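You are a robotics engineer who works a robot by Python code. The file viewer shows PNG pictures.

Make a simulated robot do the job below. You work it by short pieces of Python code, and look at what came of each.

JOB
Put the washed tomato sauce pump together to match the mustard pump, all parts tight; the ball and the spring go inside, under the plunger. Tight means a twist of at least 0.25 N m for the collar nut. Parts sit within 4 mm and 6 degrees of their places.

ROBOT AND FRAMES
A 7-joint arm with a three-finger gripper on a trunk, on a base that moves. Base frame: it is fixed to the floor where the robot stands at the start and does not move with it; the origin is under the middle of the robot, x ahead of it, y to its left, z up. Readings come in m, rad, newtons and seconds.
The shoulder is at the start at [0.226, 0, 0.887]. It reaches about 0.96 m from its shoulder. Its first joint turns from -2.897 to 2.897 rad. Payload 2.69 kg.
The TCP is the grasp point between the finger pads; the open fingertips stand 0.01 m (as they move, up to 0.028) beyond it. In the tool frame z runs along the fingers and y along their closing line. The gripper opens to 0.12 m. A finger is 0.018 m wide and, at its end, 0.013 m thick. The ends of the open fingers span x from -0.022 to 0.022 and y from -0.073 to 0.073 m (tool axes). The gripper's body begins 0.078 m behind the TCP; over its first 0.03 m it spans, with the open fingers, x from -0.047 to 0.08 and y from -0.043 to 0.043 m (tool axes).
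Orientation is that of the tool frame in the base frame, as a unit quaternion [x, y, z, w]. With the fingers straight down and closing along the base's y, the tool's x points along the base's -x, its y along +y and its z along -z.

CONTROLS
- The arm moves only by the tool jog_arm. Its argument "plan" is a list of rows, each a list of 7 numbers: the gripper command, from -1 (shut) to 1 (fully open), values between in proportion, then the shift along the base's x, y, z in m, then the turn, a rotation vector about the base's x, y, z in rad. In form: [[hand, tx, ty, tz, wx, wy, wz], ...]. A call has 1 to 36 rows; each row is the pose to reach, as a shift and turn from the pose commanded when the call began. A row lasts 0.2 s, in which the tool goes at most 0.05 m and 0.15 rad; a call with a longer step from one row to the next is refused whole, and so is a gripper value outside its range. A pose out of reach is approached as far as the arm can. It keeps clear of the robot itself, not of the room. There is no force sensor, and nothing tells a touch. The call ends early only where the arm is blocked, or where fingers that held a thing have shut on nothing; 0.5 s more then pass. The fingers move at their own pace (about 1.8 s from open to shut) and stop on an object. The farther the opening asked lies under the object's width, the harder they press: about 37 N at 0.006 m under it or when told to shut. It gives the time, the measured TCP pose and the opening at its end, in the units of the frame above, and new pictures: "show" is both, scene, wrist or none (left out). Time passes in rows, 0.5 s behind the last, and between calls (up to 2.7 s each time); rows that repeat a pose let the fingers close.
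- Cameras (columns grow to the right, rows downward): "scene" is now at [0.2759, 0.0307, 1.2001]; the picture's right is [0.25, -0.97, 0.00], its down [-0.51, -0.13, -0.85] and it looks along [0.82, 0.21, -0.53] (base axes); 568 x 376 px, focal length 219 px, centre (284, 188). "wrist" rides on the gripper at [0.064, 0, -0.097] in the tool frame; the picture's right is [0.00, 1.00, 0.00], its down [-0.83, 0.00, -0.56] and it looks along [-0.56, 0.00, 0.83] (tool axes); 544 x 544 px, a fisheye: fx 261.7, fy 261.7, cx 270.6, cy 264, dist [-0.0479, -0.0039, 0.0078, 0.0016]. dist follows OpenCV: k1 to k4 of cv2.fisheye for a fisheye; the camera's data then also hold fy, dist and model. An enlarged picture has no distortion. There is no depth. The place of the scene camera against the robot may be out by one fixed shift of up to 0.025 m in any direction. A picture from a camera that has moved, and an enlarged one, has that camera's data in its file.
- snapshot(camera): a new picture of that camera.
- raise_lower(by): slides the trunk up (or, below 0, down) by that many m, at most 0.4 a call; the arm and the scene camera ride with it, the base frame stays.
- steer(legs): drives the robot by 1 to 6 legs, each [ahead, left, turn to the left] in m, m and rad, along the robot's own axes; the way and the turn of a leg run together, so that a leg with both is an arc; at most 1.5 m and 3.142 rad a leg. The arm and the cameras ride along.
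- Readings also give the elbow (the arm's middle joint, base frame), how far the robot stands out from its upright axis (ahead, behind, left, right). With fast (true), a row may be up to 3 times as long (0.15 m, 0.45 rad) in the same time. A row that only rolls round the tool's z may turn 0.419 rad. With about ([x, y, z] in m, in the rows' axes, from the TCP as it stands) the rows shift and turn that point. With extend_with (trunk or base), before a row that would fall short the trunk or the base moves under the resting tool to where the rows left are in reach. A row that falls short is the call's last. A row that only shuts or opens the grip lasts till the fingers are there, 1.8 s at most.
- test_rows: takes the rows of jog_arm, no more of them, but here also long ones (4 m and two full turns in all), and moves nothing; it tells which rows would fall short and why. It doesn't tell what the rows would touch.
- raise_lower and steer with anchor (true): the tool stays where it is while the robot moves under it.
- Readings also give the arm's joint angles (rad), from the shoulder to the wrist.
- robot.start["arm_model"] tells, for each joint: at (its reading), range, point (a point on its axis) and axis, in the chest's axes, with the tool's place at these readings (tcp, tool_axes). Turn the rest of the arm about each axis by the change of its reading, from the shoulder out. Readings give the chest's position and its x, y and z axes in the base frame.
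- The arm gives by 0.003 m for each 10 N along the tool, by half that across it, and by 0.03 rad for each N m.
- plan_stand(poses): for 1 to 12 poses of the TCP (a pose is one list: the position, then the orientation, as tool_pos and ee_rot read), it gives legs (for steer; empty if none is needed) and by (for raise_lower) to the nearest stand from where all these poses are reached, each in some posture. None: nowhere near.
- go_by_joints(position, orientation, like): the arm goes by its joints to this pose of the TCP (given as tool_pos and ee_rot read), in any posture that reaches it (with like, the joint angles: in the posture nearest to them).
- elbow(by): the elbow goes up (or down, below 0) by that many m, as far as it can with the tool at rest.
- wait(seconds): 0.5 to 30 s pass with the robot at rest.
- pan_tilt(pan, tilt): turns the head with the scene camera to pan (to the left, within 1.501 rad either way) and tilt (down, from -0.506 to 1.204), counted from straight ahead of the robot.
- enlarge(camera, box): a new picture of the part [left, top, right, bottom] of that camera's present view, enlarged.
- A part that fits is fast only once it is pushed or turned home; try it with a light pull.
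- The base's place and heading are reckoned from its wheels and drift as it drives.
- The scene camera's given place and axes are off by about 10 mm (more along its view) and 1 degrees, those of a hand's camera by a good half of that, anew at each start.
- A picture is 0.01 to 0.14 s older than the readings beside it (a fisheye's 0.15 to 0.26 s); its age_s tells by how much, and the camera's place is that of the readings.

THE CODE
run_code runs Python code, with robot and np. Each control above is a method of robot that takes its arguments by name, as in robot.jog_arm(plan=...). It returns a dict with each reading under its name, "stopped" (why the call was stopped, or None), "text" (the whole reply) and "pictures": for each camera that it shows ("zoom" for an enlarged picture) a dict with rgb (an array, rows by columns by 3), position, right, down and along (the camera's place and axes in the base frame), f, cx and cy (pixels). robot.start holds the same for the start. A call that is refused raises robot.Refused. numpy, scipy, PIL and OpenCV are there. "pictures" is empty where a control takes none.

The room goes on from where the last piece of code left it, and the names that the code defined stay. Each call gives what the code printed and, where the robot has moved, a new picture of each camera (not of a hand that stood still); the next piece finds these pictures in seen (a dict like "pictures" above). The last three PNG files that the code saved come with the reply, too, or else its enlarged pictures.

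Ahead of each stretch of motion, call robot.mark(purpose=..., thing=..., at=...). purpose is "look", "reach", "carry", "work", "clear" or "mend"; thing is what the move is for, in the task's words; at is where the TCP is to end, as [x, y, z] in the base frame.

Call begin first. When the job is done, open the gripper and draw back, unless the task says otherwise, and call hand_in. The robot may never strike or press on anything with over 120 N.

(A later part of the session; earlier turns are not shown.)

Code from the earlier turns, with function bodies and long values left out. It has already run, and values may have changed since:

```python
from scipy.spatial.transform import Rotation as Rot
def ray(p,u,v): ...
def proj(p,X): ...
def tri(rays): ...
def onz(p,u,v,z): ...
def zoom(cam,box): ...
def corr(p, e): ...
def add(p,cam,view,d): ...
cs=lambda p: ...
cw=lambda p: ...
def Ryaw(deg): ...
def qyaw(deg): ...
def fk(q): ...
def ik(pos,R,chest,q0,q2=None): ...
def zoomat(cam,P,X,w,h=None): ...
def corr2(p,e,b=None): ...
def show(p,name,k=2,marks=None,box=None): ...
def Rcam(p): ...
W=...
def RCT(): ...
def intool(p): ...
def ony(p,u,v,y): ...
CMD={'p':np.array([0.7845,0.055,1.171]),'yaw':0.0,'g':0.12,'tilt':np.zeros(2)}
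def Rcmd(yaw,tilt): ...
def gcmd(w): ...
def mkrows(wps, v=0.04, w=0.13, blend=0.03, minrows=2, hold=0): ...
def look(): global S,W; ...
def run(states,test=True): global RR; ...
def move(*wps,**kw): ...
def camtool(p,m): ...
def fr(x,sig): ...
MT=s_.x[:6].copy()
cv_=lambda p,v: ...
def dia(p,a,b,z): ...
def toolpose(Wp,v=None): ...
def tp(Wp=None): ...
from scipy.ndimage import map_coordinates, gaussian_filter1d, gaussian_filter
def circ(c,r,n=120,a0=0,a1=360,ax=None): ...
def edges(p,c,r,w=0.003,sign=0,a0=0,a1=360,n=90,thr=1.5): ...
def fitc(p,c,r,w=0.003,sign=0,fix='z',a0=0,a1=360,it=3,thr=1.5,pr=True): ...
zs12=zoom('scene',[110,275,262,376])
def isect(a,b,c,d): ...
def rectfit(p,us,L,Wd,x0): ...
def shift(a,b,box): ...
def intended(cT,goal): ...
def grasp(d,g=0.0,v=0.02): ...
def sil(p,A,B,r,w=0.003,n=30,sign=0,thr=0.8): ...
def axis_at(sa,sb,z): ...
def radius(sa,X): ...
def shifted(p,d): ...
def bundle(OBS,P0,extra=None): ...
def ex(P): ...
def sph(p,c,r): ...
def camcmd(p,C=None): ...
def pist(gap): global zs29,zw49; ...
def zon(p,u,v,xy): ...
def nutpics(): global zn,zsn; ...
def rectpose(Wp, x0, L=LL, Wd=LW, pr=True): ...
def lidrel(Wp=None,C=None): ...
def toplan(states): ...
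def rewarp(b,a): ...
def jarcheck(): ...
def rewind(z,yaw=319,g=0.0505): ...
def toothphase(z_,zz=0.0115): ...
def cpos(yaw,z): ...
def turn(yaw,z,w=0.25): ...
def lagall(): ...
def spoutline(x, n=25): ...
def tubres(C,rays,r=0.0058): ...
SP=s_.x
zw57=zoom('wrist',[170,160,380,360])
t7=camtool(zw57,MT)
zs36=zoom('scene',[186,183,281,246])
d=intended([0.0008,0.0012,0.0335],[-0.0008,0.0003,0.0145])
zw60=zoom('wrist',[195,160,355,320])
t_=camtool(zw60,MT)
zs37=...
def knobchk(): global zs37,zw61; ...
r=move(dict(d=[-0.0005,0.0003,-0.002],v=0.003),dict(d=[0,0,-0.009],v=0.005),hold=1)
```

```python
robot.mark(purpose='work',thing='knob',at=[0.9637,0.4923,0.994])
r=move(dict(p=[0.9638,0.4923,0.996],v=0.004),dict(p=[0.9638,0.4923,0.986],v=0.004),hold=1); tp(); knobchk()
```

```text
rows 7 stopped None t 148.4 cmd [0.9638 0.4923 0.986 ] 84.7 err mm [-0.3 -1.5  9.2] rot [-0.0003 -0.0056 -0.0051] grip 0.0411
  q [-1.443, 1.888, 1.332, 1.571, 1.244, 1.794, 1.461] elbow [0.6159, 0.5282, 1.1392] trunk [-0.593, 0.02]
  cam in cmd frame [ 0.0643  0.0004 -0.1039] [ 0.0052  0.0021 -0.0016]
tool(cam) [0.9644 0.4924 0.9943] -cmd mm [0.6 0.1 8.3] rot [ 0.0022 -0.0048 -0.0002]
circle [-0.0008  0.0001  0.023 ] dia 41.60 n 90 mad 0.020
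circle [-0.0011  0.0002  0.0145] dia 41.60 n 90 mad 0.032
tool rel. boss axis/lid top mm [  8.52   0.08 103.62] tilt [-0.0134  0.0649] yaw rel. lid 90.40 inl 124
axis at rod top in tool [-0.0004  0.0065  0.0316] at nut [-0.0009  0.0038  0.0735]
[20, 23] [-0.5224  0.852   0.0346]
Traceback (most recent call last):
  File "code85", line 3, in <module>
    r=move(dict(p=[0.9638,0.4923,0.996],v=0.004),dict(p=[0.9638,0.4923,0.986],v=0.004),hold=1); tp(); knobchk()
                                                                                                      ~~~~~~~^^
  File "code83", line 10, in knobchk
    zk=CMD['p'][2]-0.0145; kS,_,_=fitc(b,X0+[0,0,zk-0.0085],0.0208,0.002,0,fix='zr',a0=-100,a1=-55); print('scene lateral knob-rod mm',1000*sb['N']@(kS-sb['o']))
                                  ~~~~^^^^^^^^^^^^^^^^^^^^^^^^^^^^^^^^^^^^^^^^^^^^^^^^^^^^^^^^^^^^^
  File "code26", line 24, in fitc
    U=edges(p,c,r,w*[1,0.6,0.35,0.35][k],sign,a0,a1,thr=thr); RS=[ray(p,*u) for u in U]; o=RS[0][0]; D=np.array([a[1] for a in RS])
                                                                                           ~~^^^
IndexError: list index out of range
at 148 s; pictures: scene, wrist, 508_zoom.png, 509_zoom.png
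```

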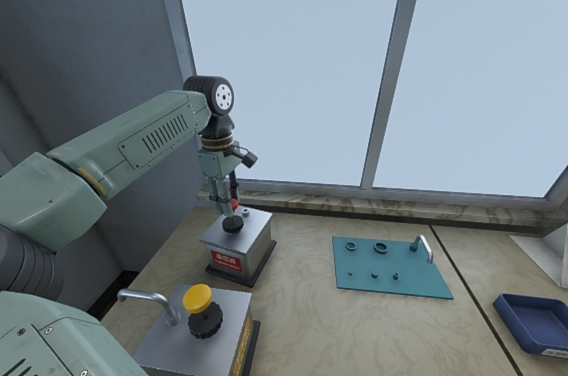

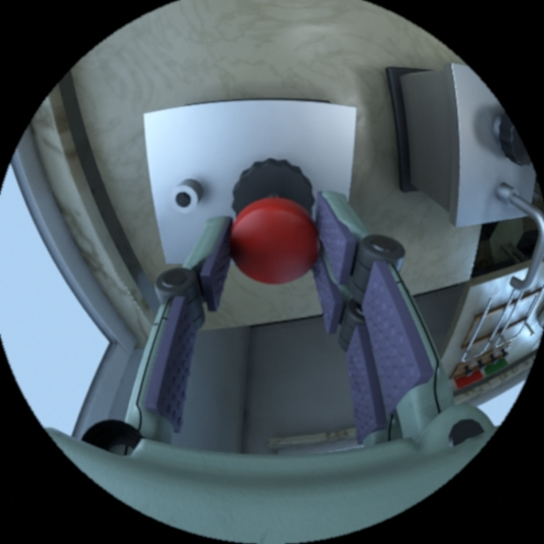

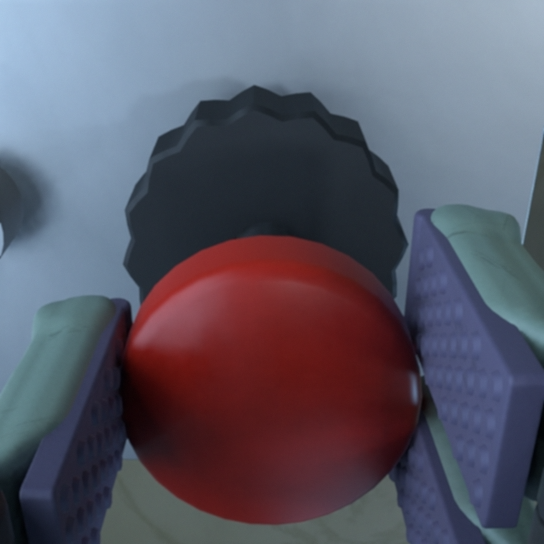

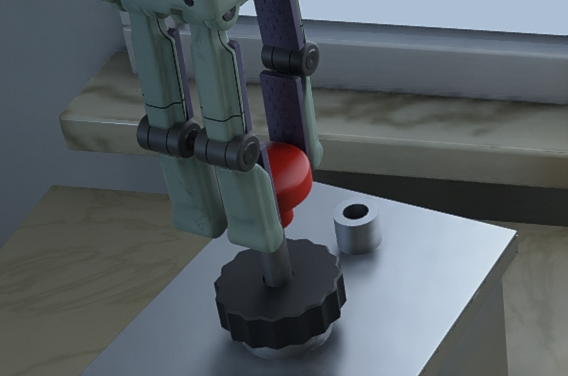

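```python
zA=zs37
r=move(dict(p=[0.964,0.4923,0.998],v=0.006),hold=1); tp(); zB=zoom('scene',[186,175,281,238]); sh=shift(zA,zB,(330,195,390,260)); print('lid',sh)
if abs(sh[1])<1.5 and r['tool_pos'][2]>0.9963:
    r=move(dict(p=[0.964,0.4923,1.018],v=0.008),hold=1); tp(); zB=zoom('scene',[186,175,281,238]); print('lid',shift(zA,zB,(330,195,390,260)))
show(zB,'b.png',4,box=(190,70,400,370))
```

```text
rows 5 stopped None t 149.5 cmd [0.964  0.4923 0.998 ] 84.7 err mm [0.  0.2 1.7] rot [-0.0028  0.0001 -0.0037] grip 0.0411
  q [-1.438, 1.895, 1.326, 1.559, 1.237, 1.805, 1.464] elbow [0.6168, 0.5276, 1.1379] trunk [-0.593, 0.02]
  cam in cmd frame [ 0.0644  0.0006 -0.0973] [0.0014 0.0054 0.0005]
tool(cam) [0.9642 0.4921 0.9995] -cmd mm [ 0.2 -0.2  1.5] rot [-0.0007 -0.0008 -0.0023]
lid [ 0.0685 -1.1982  0.995 ]
rows 6 stopped None t 150.8 cmd [0.964  0.4923 1.018 ] 84.7 err mm [0.  0.1 0.5] rot [-0.0027  0.003  -0.0037] grip 0.0411
  q [-1.426, 1.922, 1.309, 1.518, 1.22, 1.836, 1.478] elbow [0.6201, 0.525, 1.1487] trunk [-0.593, 0.02]
  cam in cmd frame [ 0.0637 -0.0002 -0.0964] [-0.0003  0.0032  0.    ]
tool(cam) [0.9648 0.493  1.0187] -cmd mm [0.8 0.7 0.7] rot [ 0.0016  0.0008 -0.0018]
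lid [-0.0981 -1.0242  0.9982]
at 151 s; pictures: scene, wrist, b.png
```

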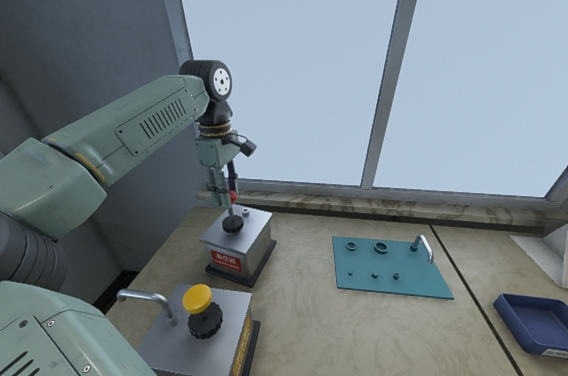

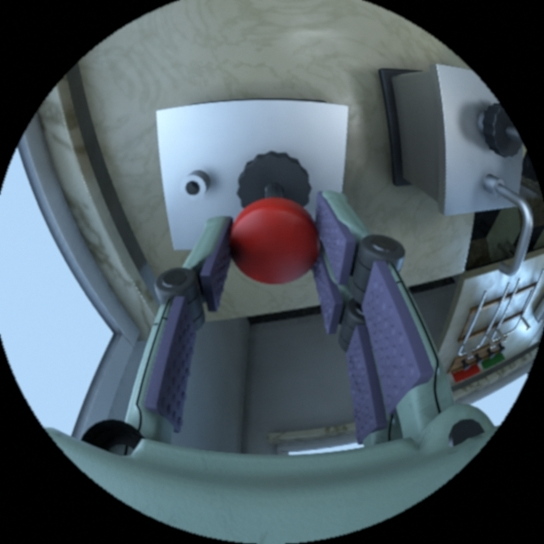

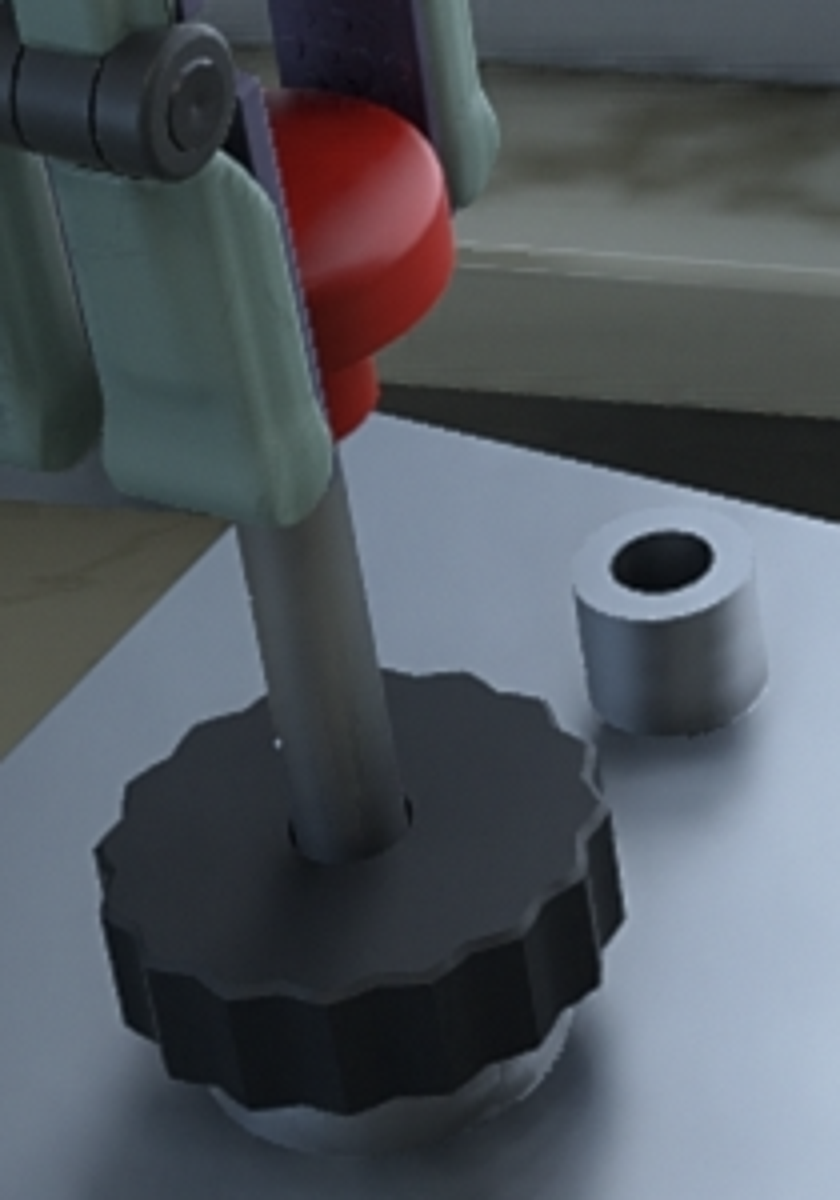

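```python
r=move(dict(p=[0.964,0.4923,0.997],v=0.012),dict(p=[0.964,0.4923,0.992],v=0.005))
if r['tool_pos'][2]<0.997:
    robot.mark(purpose='clear',thing='knob',at=[0.964,0.4923,1.03])
    op=mkrows([dict(g=0.054)])[-1]; run(np.array([op]))
    hd=np.array([np.cos(SP[3]),np.sin(SP[3]),0]); G=np.array([1.1378,-0.0118,0.8375])+0.0065*hd
    robot.mark(purpose='reach',thing='spout',at=list(G))
    move(dict(d=[0,0,0.045],v=0.025),dict(p=[1.01,0.34,1.02],yaw=60,g=0.04),dict(p=G+[-0.005,0.02,0.09],yaw=9.25,g=0.03),dict(p=G+[0,0,0.06]),dict(p=G,v=0.02),hold=1,w=0.145); tp()
    W21=W; zw62=zoom('wrist',[150,50,400,300]); a=camcmd(zw62)
    show(zw62,'a.png',1.5,[(proj(a,spoutline(SP)[::4]+[0,0,0.001]),'red')]); zs38=zoom('scene',[375,215,470,285]); show(zs38,'b.png',1.5)
    zs39=zoom('scene',[186,175,281,238]); show(zs39,'c.png',1.5)
```

```text
rows 5 stopped None t 152.0 cmd [0.964  0.4923 0.992 ] 84.7 err mm [ 1.3 -1.3  2.5] rot [ 0.      0.     -0.0037] grip 0.0411
  q [-1.438, 1.888, 1.332, 1.564, 1.246, 1.799, 1.463] elbow [0.6173, 0.5301, 1.1384] trunk [-0.593, 0.02]
  cam in cmd frame [ 0.0643  0.0001 -0.0985] [-0.001   0.0015 -0.0005]
rows 1 stopped None t 152.8 cmd [0.964  0.4923 0.992 ] 84.7 err mm [ 1.2 -0.5  0. ] rot [-0.0015 -0.0013 -0.0037] grip 0.0545
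  q [-1.44, 1.887, 1.333, 1.569, 1.248, 1.796, 1.461] elbow [0.6173, 0.5298, 1.1352] trunk [-0.593, 0.02]
  cam in cmd frame [ 0.064  -0.0006 -0.0969] [ 0.0018  0.0013 -0.0005]
rows 22 stopped None t 157.5 cmd [ 1.1314 -0.0128  0.8375] 9.2 err mm [-0.8 -1.2  0.8] rot [-0.002  -0.0002 -0.0033] grip 0.0315
  q [-0.265, 1.688, 1.581, 1.206, 1.457, 1.6, 2.039] elbow [0.8903, 0.2582, 1.0576] trunk [-0.593, 0.02]
  cam in cmd frame [ 0.0641  0.0001 -0.0957] [ 0.0026  0.0003 -0.0027]
tool(cam) [ 1.1321 -0.0133  0.8377] -cmd mm [ 0.7 -0.5  0.2] rot [-0.0013 -0.0047  0.0009]
at 158 s; pictures: scene, wrist, a.png, b.png, c.png
```

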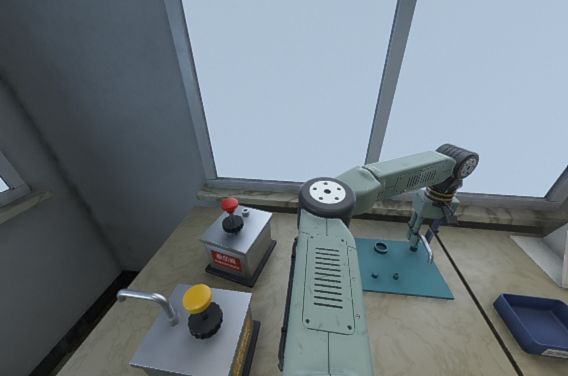

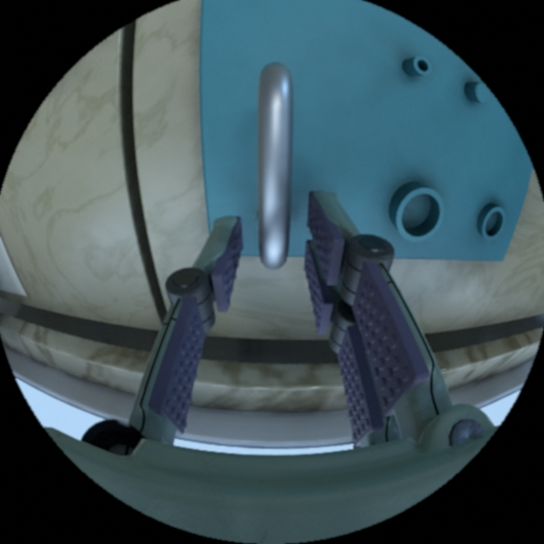

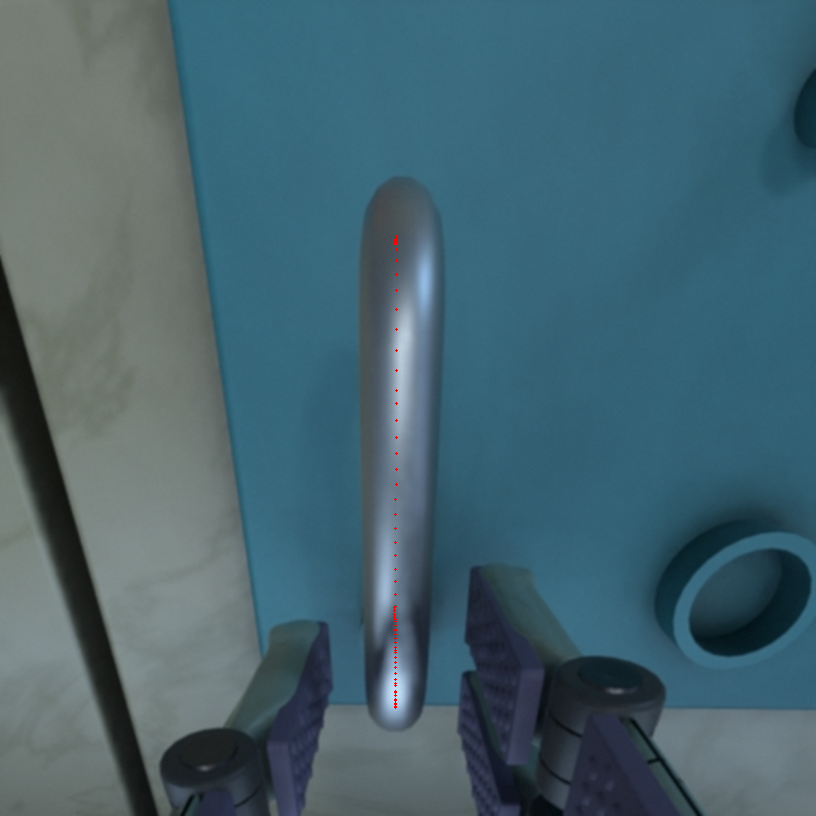

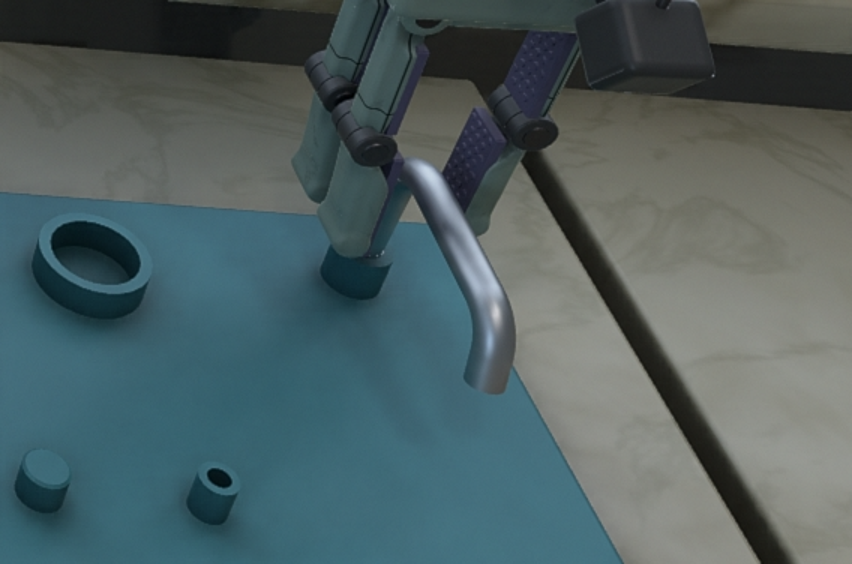

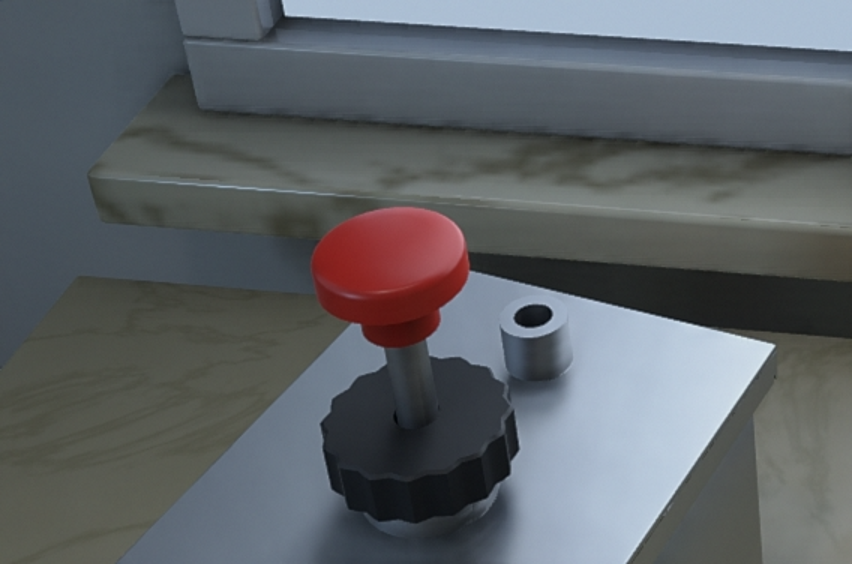

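```python
b=cs(zs39); kS,_,_=fitc(b,onz(b,533/1.5,316/1.5,0.911),0.0063,0.002,1,fix='z')
xr=rectfit(cs(zs36),np.array([(153,662),(0,0),(1035,365),(556,250)])/2*1.0,0.1579,0.1378,[0.98,0.49,0.89,-0.1]) if False else None
c3=np.array([onz(cs(zs36),*u,0.8925) for u in np.array([(153,662),(556,250),(1035,365)])/2]); lidyaw=np.mean([np.degrees(np.arctan2(*(c3[1]-c3[0])[1::-1])),np.degrees(np.arctan2(*(c3[2]-c3[1])[1::-1]))+90]); print(c3,lidyaw)
SK=kS+[0.0015,0.0005,0]; YS=173.7
GT=SK+0.0065*np.array([np.cos(np.radians(YS-180)),np.sin(np.radians(YS-180)),0]); print(GT)
cl=mkrows([dict(g=0.003)])[-1]; r=run(np.array([cl,cl]))
if 0.008<r['grip_width']<0.014:
    robot.mark(purpose='carry',thing='spout',at=[GT[0],GT[1],0.967])
    move(dict(d=[0,0,0.03],v=0.015),dict(p=[1.115,0.01,0.99],yaw=35),dict(p=[1.075,0.25,1.02],yaw=115),dict(p=[GT[0]+0.003,GT[1]-0.04,1.015],yaw=YS),dict(p=[GT[0],GT[1],1.012],v=0.03),dict(p=[GT[0],GT[1],0.99],v=0.012),hold=2,w=0.147); tp()
    zw63=zoom('wrist',[215,150,335,280]); zs40=zoom('scene',[196,175,291,238])
    show(zw63,'a.png',2); show(zs40,'b.png',2)
```

```text
circle [1.027  0.4859 0.911 ] dia 12.05 n 90 mad 0.052
[[0.9113 0.5673 0.8925]
 [1.0687 0.5508 0.8925]
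 [1.0543 0.4138 0.8925]] -6.020329958420299
[1.0349 0.4856 0.911 ]
rows 2 stopped None t 158.7 cmd [ 1.1314 -0.0128  0.8375] 9.2 err mm [-0.6 -1.4  0.5] rot [-0.0038 -0.0023 -0.0033] grip 0.012
  q [-0.267, 1.688, 1.581, 1.206, 1.457, 1.599, 2.039] elbow [0.8903, 0.2582, 1.0576] trunk [-0.593, 0.02]
  cam in cmd frame [ 0.064   0.     -0.0954] [ 0.0039 -0.0001 -0.0024]
rows 29 stopped None t 164.6 cmd [1.0349 0.4856 0.99  ] 173.7 err mm [ 3.  -2.2  0.3] rot [ 0.002  -0.0001 -0.0061] grip 0.012
  q [-1.232, 1.972, 1.511, 1.319, 1.194, 1.723, -0.014] elbow [0.6818, 0.4971, 1.1585] trunk [-0.593, 0.02]
  cam in cmd frame [ 0.0647 -0.0003 -0.0964] [0.0008 0.0027 0.0027]
tool(cam) [1.0352 0.4867 0.9908] -cmd mm [0.3 1.1 0.8] rot [ 0.0005  0.002  -0.0044]
at 165 s; pictures: scene, wrist, a.png, b.png
```

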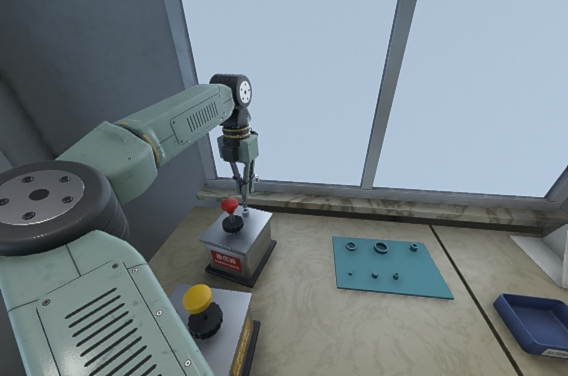

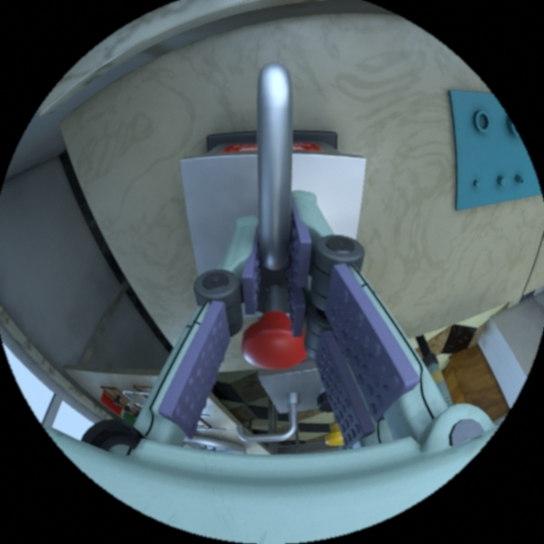

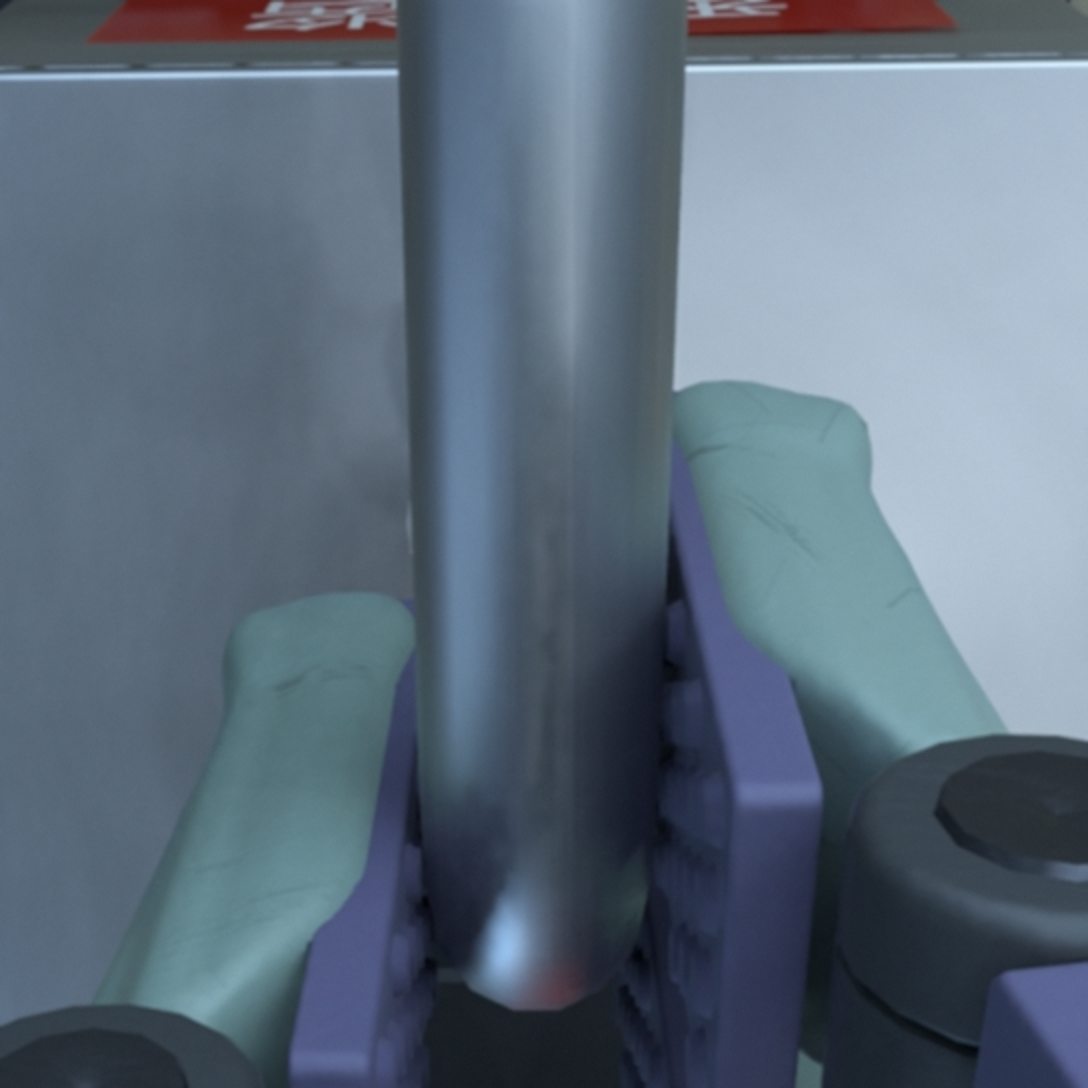

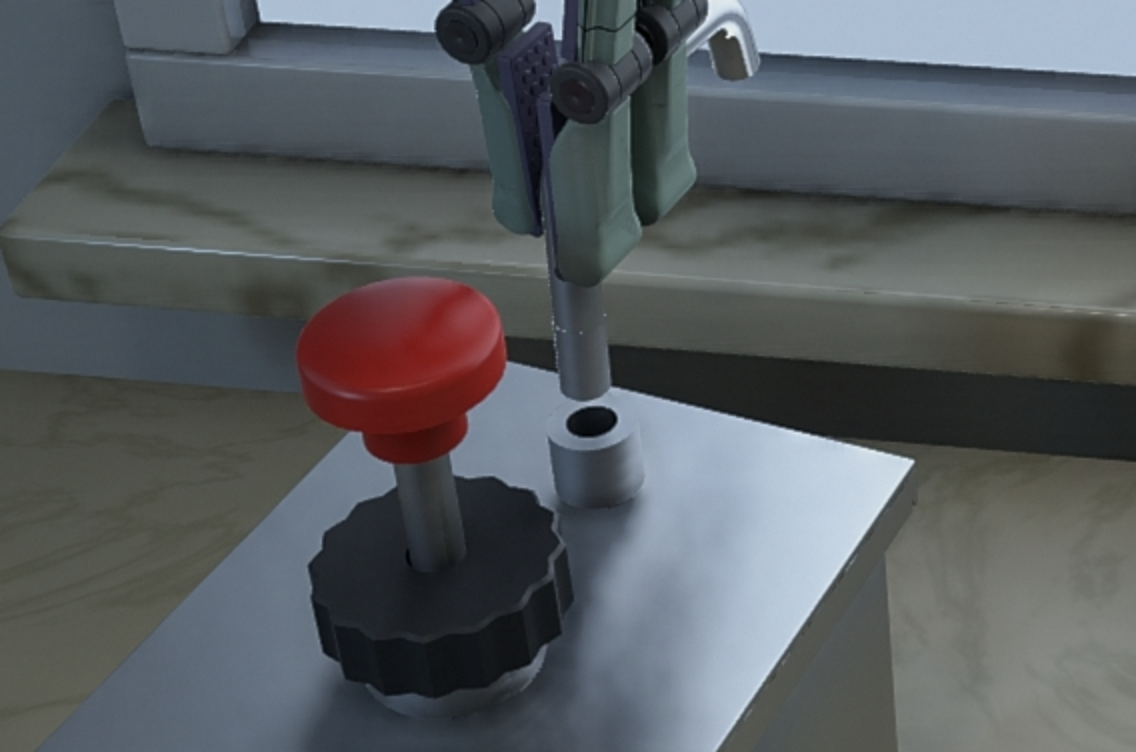

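```python
def edgeline(p,A,B,nrm,w=0.003,n=25,sign=0):
    g=gaussian_filter(p['rgb'].astype(float),(0.8,0.8,0)); out=[]
    for X in np.linspace(A,B,n):
        s=np.linspace(-w,w,121); Xs=X+np.outer(s,nrm); U=proj(p,Xs); v=np.stack([map_coordinates(g[...,k],[U[:,1]-0.5,U[:,0]-0.5],order=1) for k in range(3)],1)
        out.append(Xs[np.argmax(np.linalg.norm(gaussian_filter1d(v,3,axis=0,order=1),axis=1))])
    return np.array(out)
def spoutchk(zt=None):
    global zs40,zw64
    zt=zt or CMD['p'][2]+0.0005; h=zt-0.8925
    zw64=zoom('wrist',[165,120,385,290]); t=camtool(zw64,MT); ey=np.array([0,1.,0])
    L_=edgeline(t,[-0.03,-0.069,h],[0.02,-0.069,h],ey); R_=edgeline(t,[-0.03,0.069,h],[0.02,0.069,h],ey)
    yl=np.polyval(np.polyfit(L_[:,0],L_[:,1],1),-0.0065); yr=np.polyval(np.polyfit(R_[:,0],R_[:,1],1),-0.0065)
    F_=np.vstack([edgeline(t,[0.0275,-0.06,h],[0.0275,-0.02,h],np.array([1.,0,0]),0.004),edgeline(t,[0.0275,0.02,h],[0.0275,0.06,h],np.array([1.,0,0]),0.004)]); pf=np.polyfit(F_[:,1],F_[:,0],1)
    A_=edgeline(t,[0.033,-0.006,0.003],[0.05,-0.006,0.004],ey,0.0012); B_=edgeline(t,[0.033,0.006,0.003],[0.05,0.006,0.004],ey,0.0012)
    ys=(np.median(A_[:,1])+np.median(B_[:,1]))/2; dy=((yl+yr)/2-ys)*1000
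    print('lid width %.1f socket y %.2f spout y %.2f dia %.2f; lid edge x %.2f, yaw %.2f'%((yr-yl)*1000,(yl+yr)*500,ys*1000,1000*(np.median(B_[:,1])-np.median(A_[:,1])),pf[1]*1000,np.degrees(pf[0])))
    zs40=zoom('scene',[196,175,291,238]); b=cs(zs40)
    hS,_,_=fitc(b,kS,0.0113,0.0015,0,fix='zr',a0=130,a1=290,thr=0.5,pr=False)
    try: h2,_,_=fitc(b,hS,0.0061,0.001,1,fix='zr',a0=130,a1=290,pr=False)
    except Exception: h2=hS
    zb=zt-0.069; sb=sil(b,[kS[0],kS[1],max(zb,0.911)+0.001],[kS[0],kS[1],zb+0.026],0.006,0.0018); 
    mid=sb['U'].reshape(-1,2); n0=sb['n'][0]; lat=np.cross([0,0,1],kS-b['position']); lat/=np.linalg.norm(lat)
    def off(U): return np.mean([lat@(zon(b,*u,kS)-h2) for u in U])
    l1,l2=off(mid[:n0]),off(mid[n0:]); dl=-(l1+l2)*500
    print('hole',h2,'ring',hS,'n',sb['n'],'stem dia %.2f'%(abs(l1-l2)*1000),'lean',sb['N'][2])
    ty=Ryaw(CMD['yaw'])[:2,1]; d=np.linalg.solve(np.array([ty,lat[:2]]),[dy,dl]); print('need tool-y %.2f, scene-left %.2f -> world mm'%(dy,dl),d)
    show(zs40,'b.png',8,[(proj(b,circ(h2,0.0061,24)),'lime'),(sb['U'],'red')],box=(245,135,345,260)); return d
d=spoutchk()
```

```text
lid width 137.4 socket y -0.38 spout y -0.01 dia 12.06; lid edge x 27.13, yaw 0.37
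hole [1.0271 0.4859 0.911 ] ring [1.0274 0.486  0.911 ] n [19, 21] stem dia 12.36 lean -0.01078798457436549
need tool-y -0.37, scene-left -0.19 -> world mm [0.9025 0.2705]
at 165 s; pictures: b.png
```

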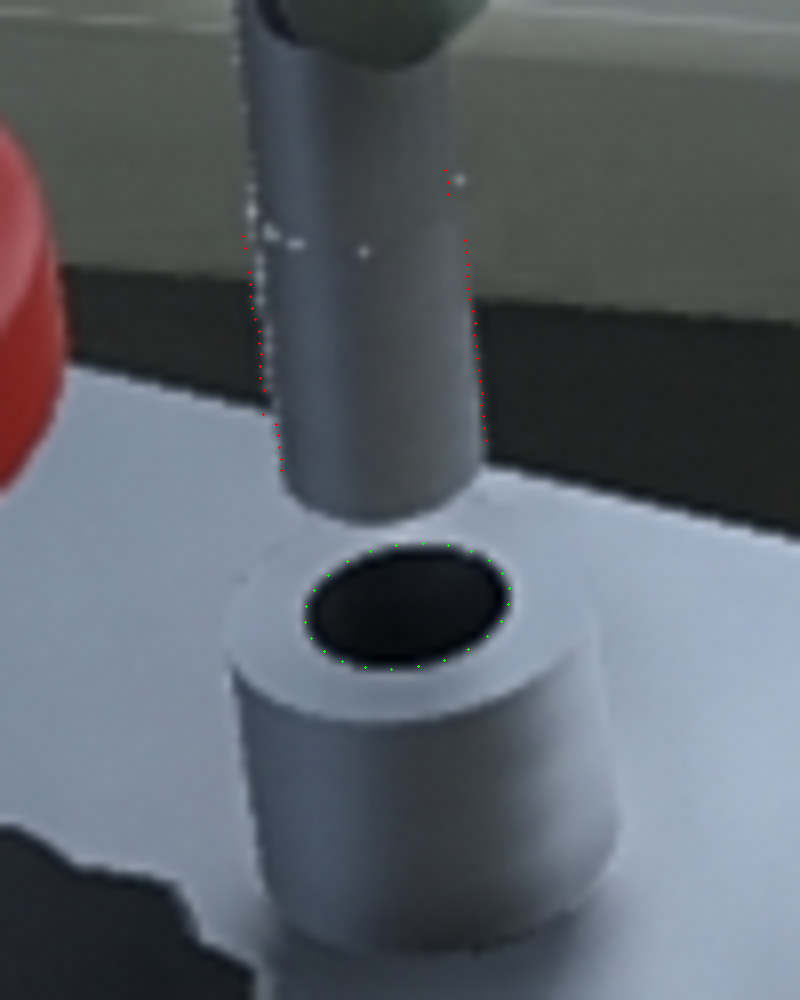

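```python
move(dict(d=[0.0006,0.0002,-0.009],v=0.006),hold=2); d=spoutchk()
```

```text
rows 6 stopped None t 165.9 cmd [1.0355 0.4858 0.981 ] 173.7 err mm [ 0.9 -0.6 -0.4] rot [ 0.0001  0.002  -0.0081] grip 0.012
  q [-1.237, 1.96, 1.518, 1.335, 1.201, 1.709, -0.019] elbow [0.6788, 0.4996, 1.1552] trunk [-0.593, 0.02]
  cam in cmd frame [ 0.0641  0.0011 -0.0958] [-0.0006  0.0016  0.0036]
lid width 137.9 socket y 0.18 spout y -0.02 dia 12.08; lid edge x 27.43, yaw 0.42
hole [1.0268 0.486  0.911 ] ring [1.0273 0.4862 0.911 ] n [27, 27] stem dia 12.11 lean 0.022479501804544746
need tool-y 0.20, scene-left -0.36 -> world mm [ 0.3246 -0.2365]
at 166 s; pictures: scene, wrist, b.png
```

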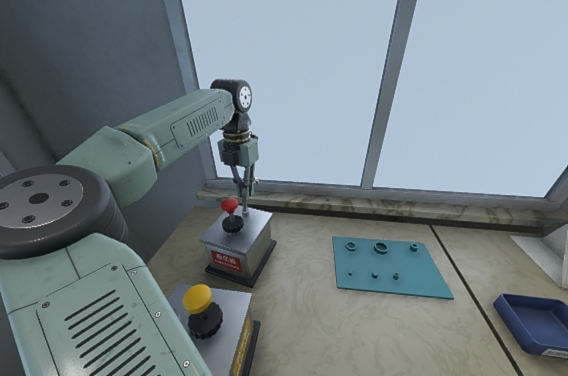

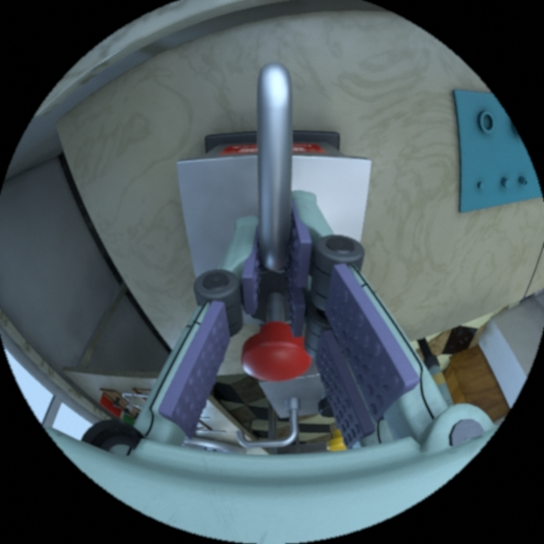

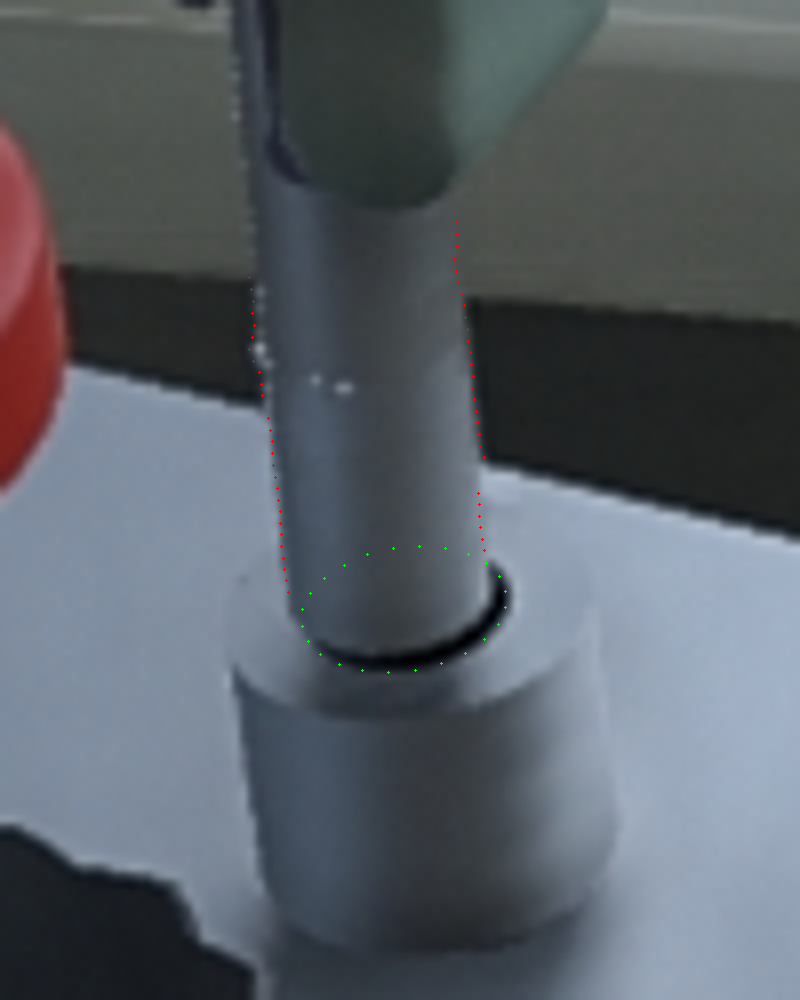

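```python
move(dict(d=[0.0007,-0.0001,0],v=0.0007),dict(d=[0,0,-0.004],v=0.003),hold=1); d=spoutchk()
```

```text
rows 5 stopped None t 167.1 cmd [1.0362 0.4857 0.977 ] 173.7 err mm [ 1.1 -0.4 -0.9] rot [ 0.      0.     -0.0081] grip 0.012
  q [-1.237, 1.955, 1.522, 1.339, 1.204, 1.702, -0.021] elbow [0.6823, 0.4987, 1.1531] trunk [-0.593, 0.02]
  cam in cmd frame [ 0.0638 -0.0004 -0.0953] [-0.001   0.0022  0.0037]
lid width 137.2 socket y -0.07 spout y -0.02 dia 12.08; lid edge x 26.79, yaw 0.43
hole [1.0268 0.4859 0.911 ] ring [1.0271 0.4862 0.911 ] n [28, 28] stem dia 12.11 lean 0.029855783723487152
need tool-y -0.05, scene-left 0.16 -> world mm [-0.2132  0.0692]
at 167 s; pictures: scene, wrist, b.png
```

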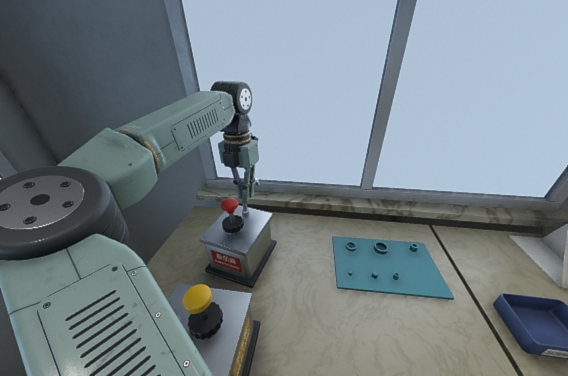

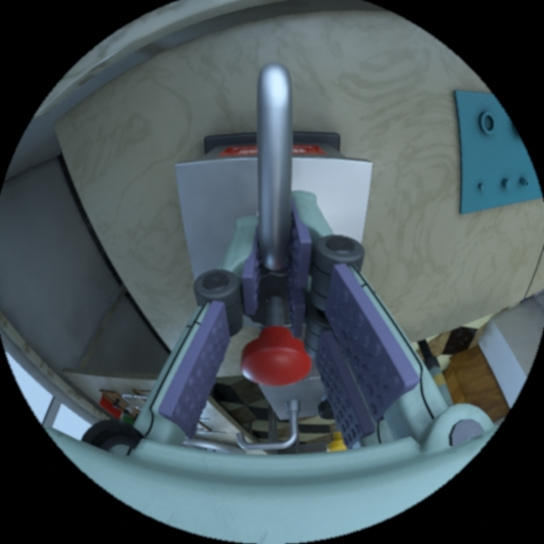

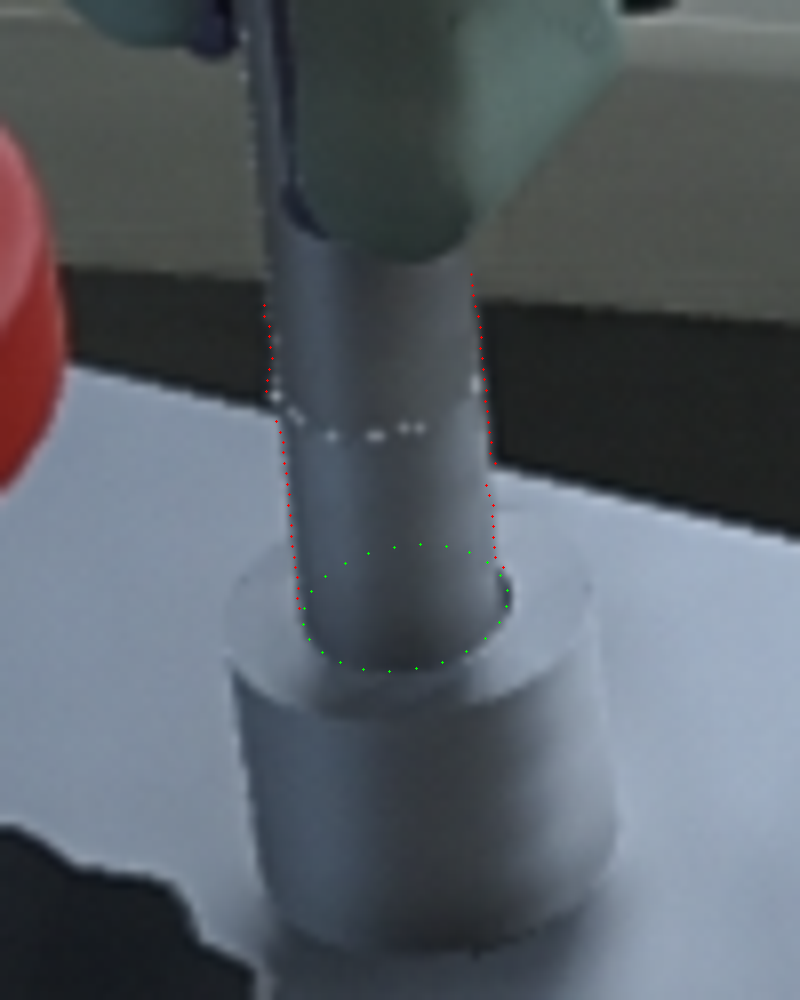

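```python
robot.mark(purpose='work',thing='spout',at=[1.0363,0.4857,0.966])
r=move(dict(p=[1.0363,0.4857,0.959],yaw=174.0,v=0.004),hold=1); pt,_=tp()
zC=zoom('scene',[196,175,291,238]); show(zC,'a.png',6,box=(235,110,375,265)); WC=W
```

```text
rows 8 stopped None t 168.7 cmd [1.0363 0.4857 0.959 ] 174.0 err mm [-0.8 -0.7  3.2] rot [ 0.      0.     -0.0013] grip 0.012
  q [-1.248, 1.937, 1.534, 1.365, 1.216, 1.677, -0.038] elbow [0.6778, 0.504, 1.1485] trunk [-0.593, 0.02]
  cam in cmd frame [ 0.062  -0.0002 -0.0995] [ 0.0008  0.0028 -0.0024]
tool(cam) [1.034  0.4866 0.9629] -cmd mm [-2.3  0.9  3.9] rot [0.0004 0.0019 0.0006]
at 169 s; pictures: scene, wrist, a.png
```

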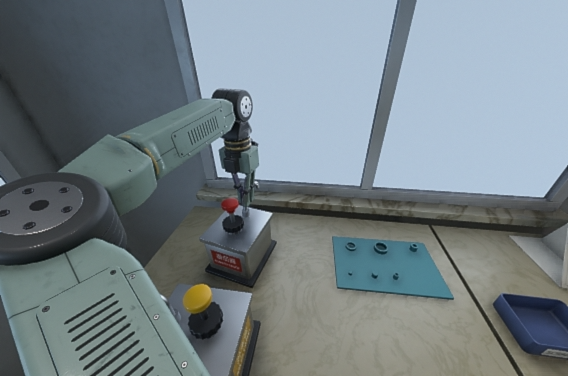

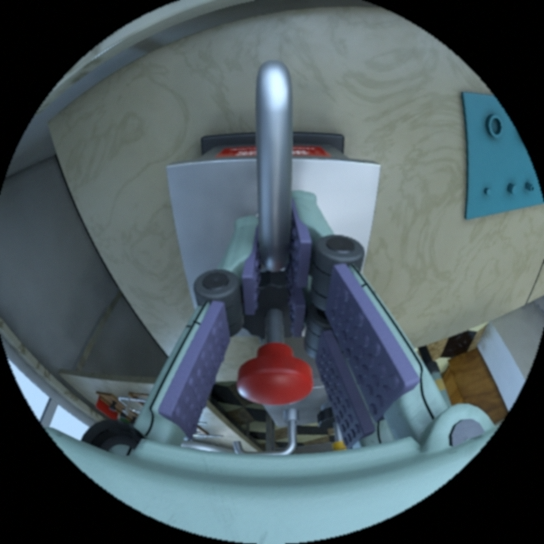

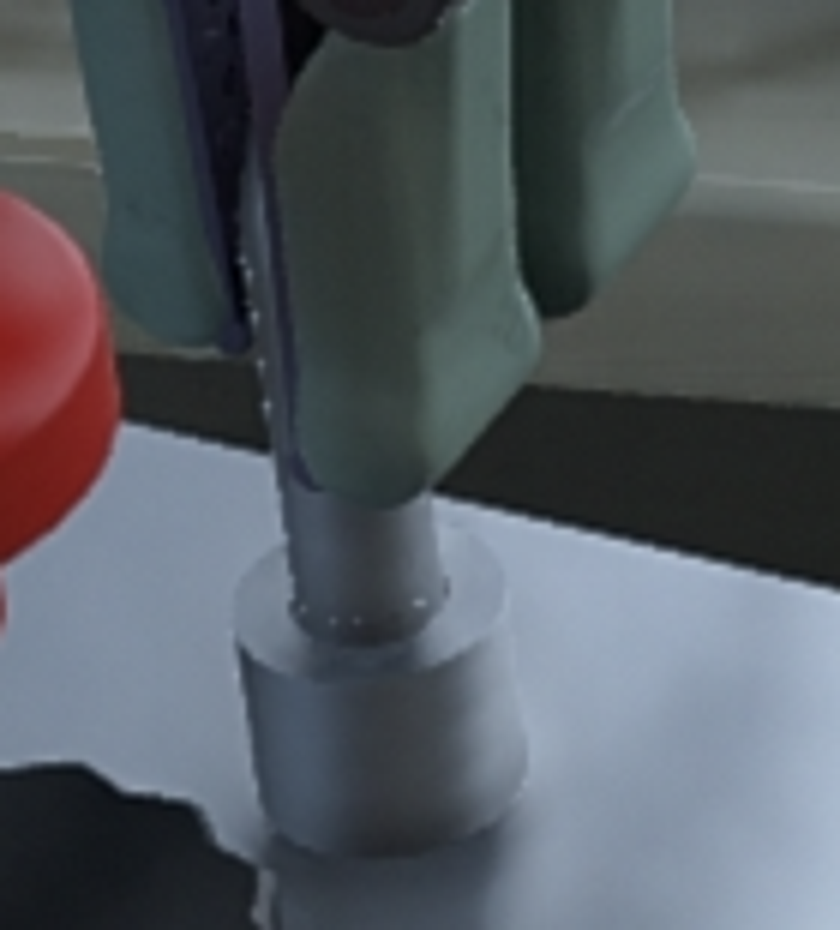

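```python
r=move(dict(d=[0,0,-0.0065],v=0.003),hold=1); pt,_=tp()
zD=zoom('scene',[196,175,291,238]); show(zD,'a.png',6,box=(235,110,375,265)); WD=W
print('hand',shift(zC,zD,(285,125,350,190)),'socket',shift(zC,zD,(268,222,330,260)))
show(zs12,'b.png',6,box=(190,100,280,200))
```

```text
rows 5 stopped None t 169.8 cmd [1.0363 0.4857 0.9525] 174.0 err mm [-0.8 -0.8  9.6] rot [ 0.002  -0.0001 -0.0013] grip 0.012
  q [-1.246, 1.937, 1.536, 1.365, 1.22, 1.677, -0.04] elbow [0.6791, 0.5059, 1.1465] trunk [-0.593, 0.02]
  cam in cmd frame [ 0.0628 -0.0002 -0.1067] [ 0.0032  0.0018 -0.0005]
tool(cam) [1.0347 0.4869 0.9636] -cmd mm [-1.6  1.2 11.1] rot [ 0.0029  0.0026 -0.0013]
hand [0.5643 0.9456 0.9845] socket [0.3194 0.1428 0.993 ]
at 170 s; pictures: scene, wrist, a.png, b.png
```

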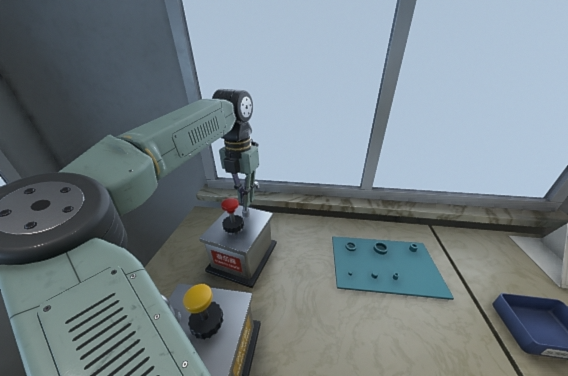

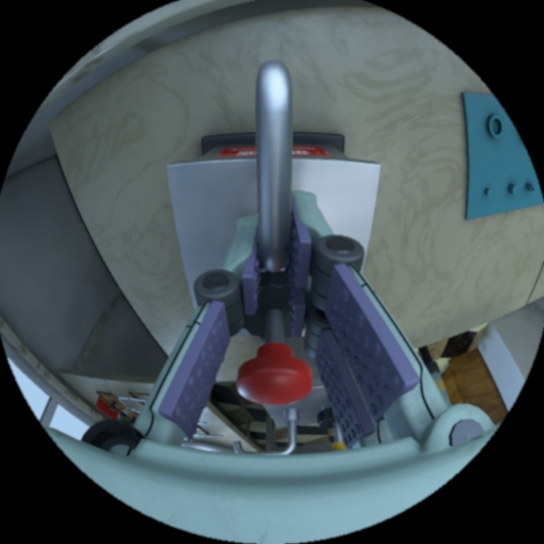

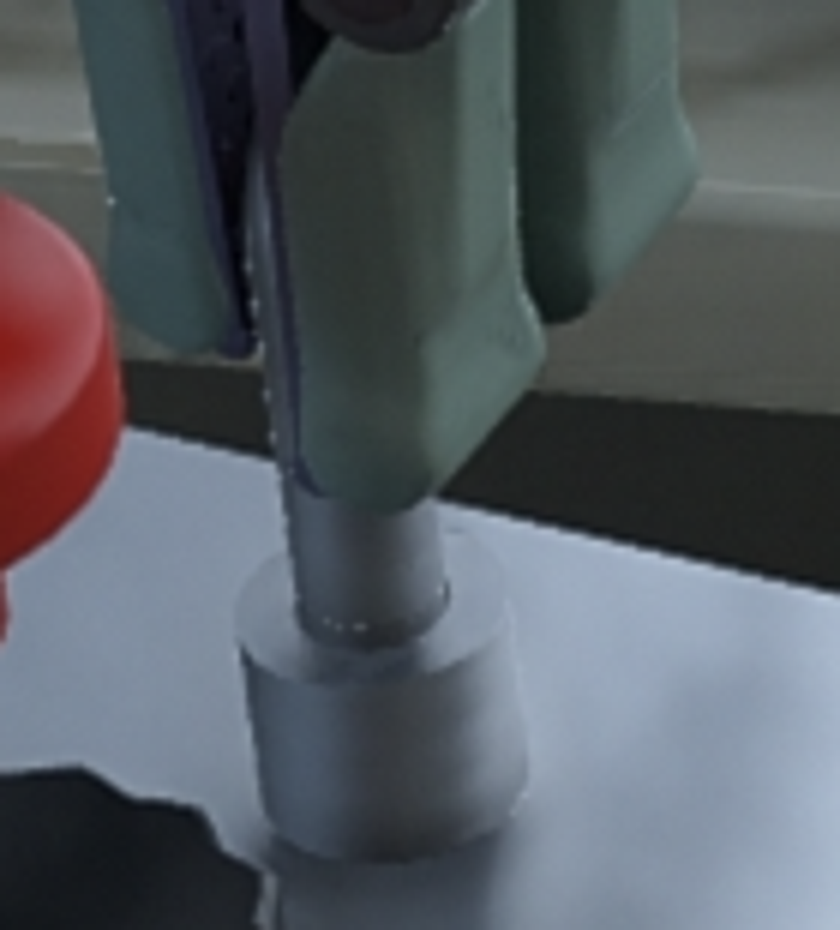

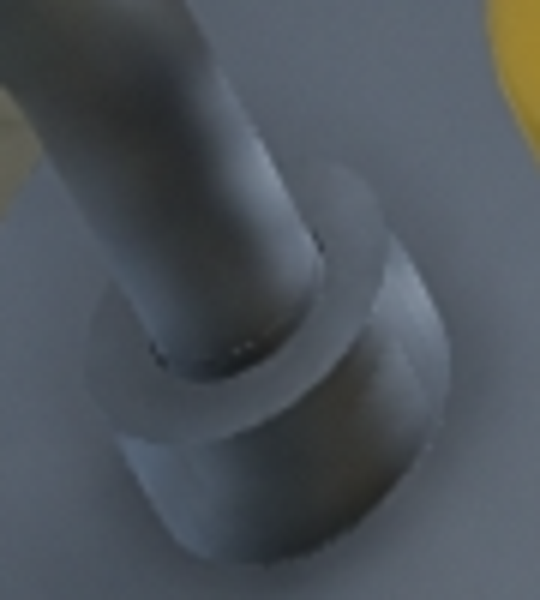

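```python
r=move(dict(p=[1.0363,0.4857,0.9655],v=0.005),hold=1); pt,_=tp()
zE=zoom('scene',[196,175,291,238]); show(zE,'a.png',6,box=(235,110,375,265))
print('hand',shift(zD,zE,(285,125,350,190)),'socket',shift(zD,zE,(268,222,330,260)),'lid corner',shift(zD,zE,(420,215,480,270)),'sill',shift(zD,zE,(50,5,140,70)))
```

```text
rows 6 stopped None t 171.1 cmd [1.0363 0.4857 0.9655] 174.0 err mm [-0.4 -0.4 -3.3] rot [ 0.0021  0.0019 -0.0033] grip 0.012
  q [-1.248, 1.939, 1.534, 1.365, 1.216, 1.681, -0.042] elbow [0.6781, 0.5082, 1.1471] trunk [-0.593, 0.02]
  cam in cmd frame [ 0.0632 -0.0013 -0.0934] [ 0.0015  0.0005 -0.0042]
tool(cam) [1.035  0.4876 0.9634] -cmd mm [-1.3  1.9 -2.1] rot [0.0013 0.0041 0.0024]
hand [-1.3121 -2.2021  0.9861] socket [-1.285  -1.6825  0.994 ] lid corner [-0.9754 -2.3512  0.9942] sill [-1.0755 -2.3558  0.9746]
at 171 s; pictures: scene, wrist, a.png
```

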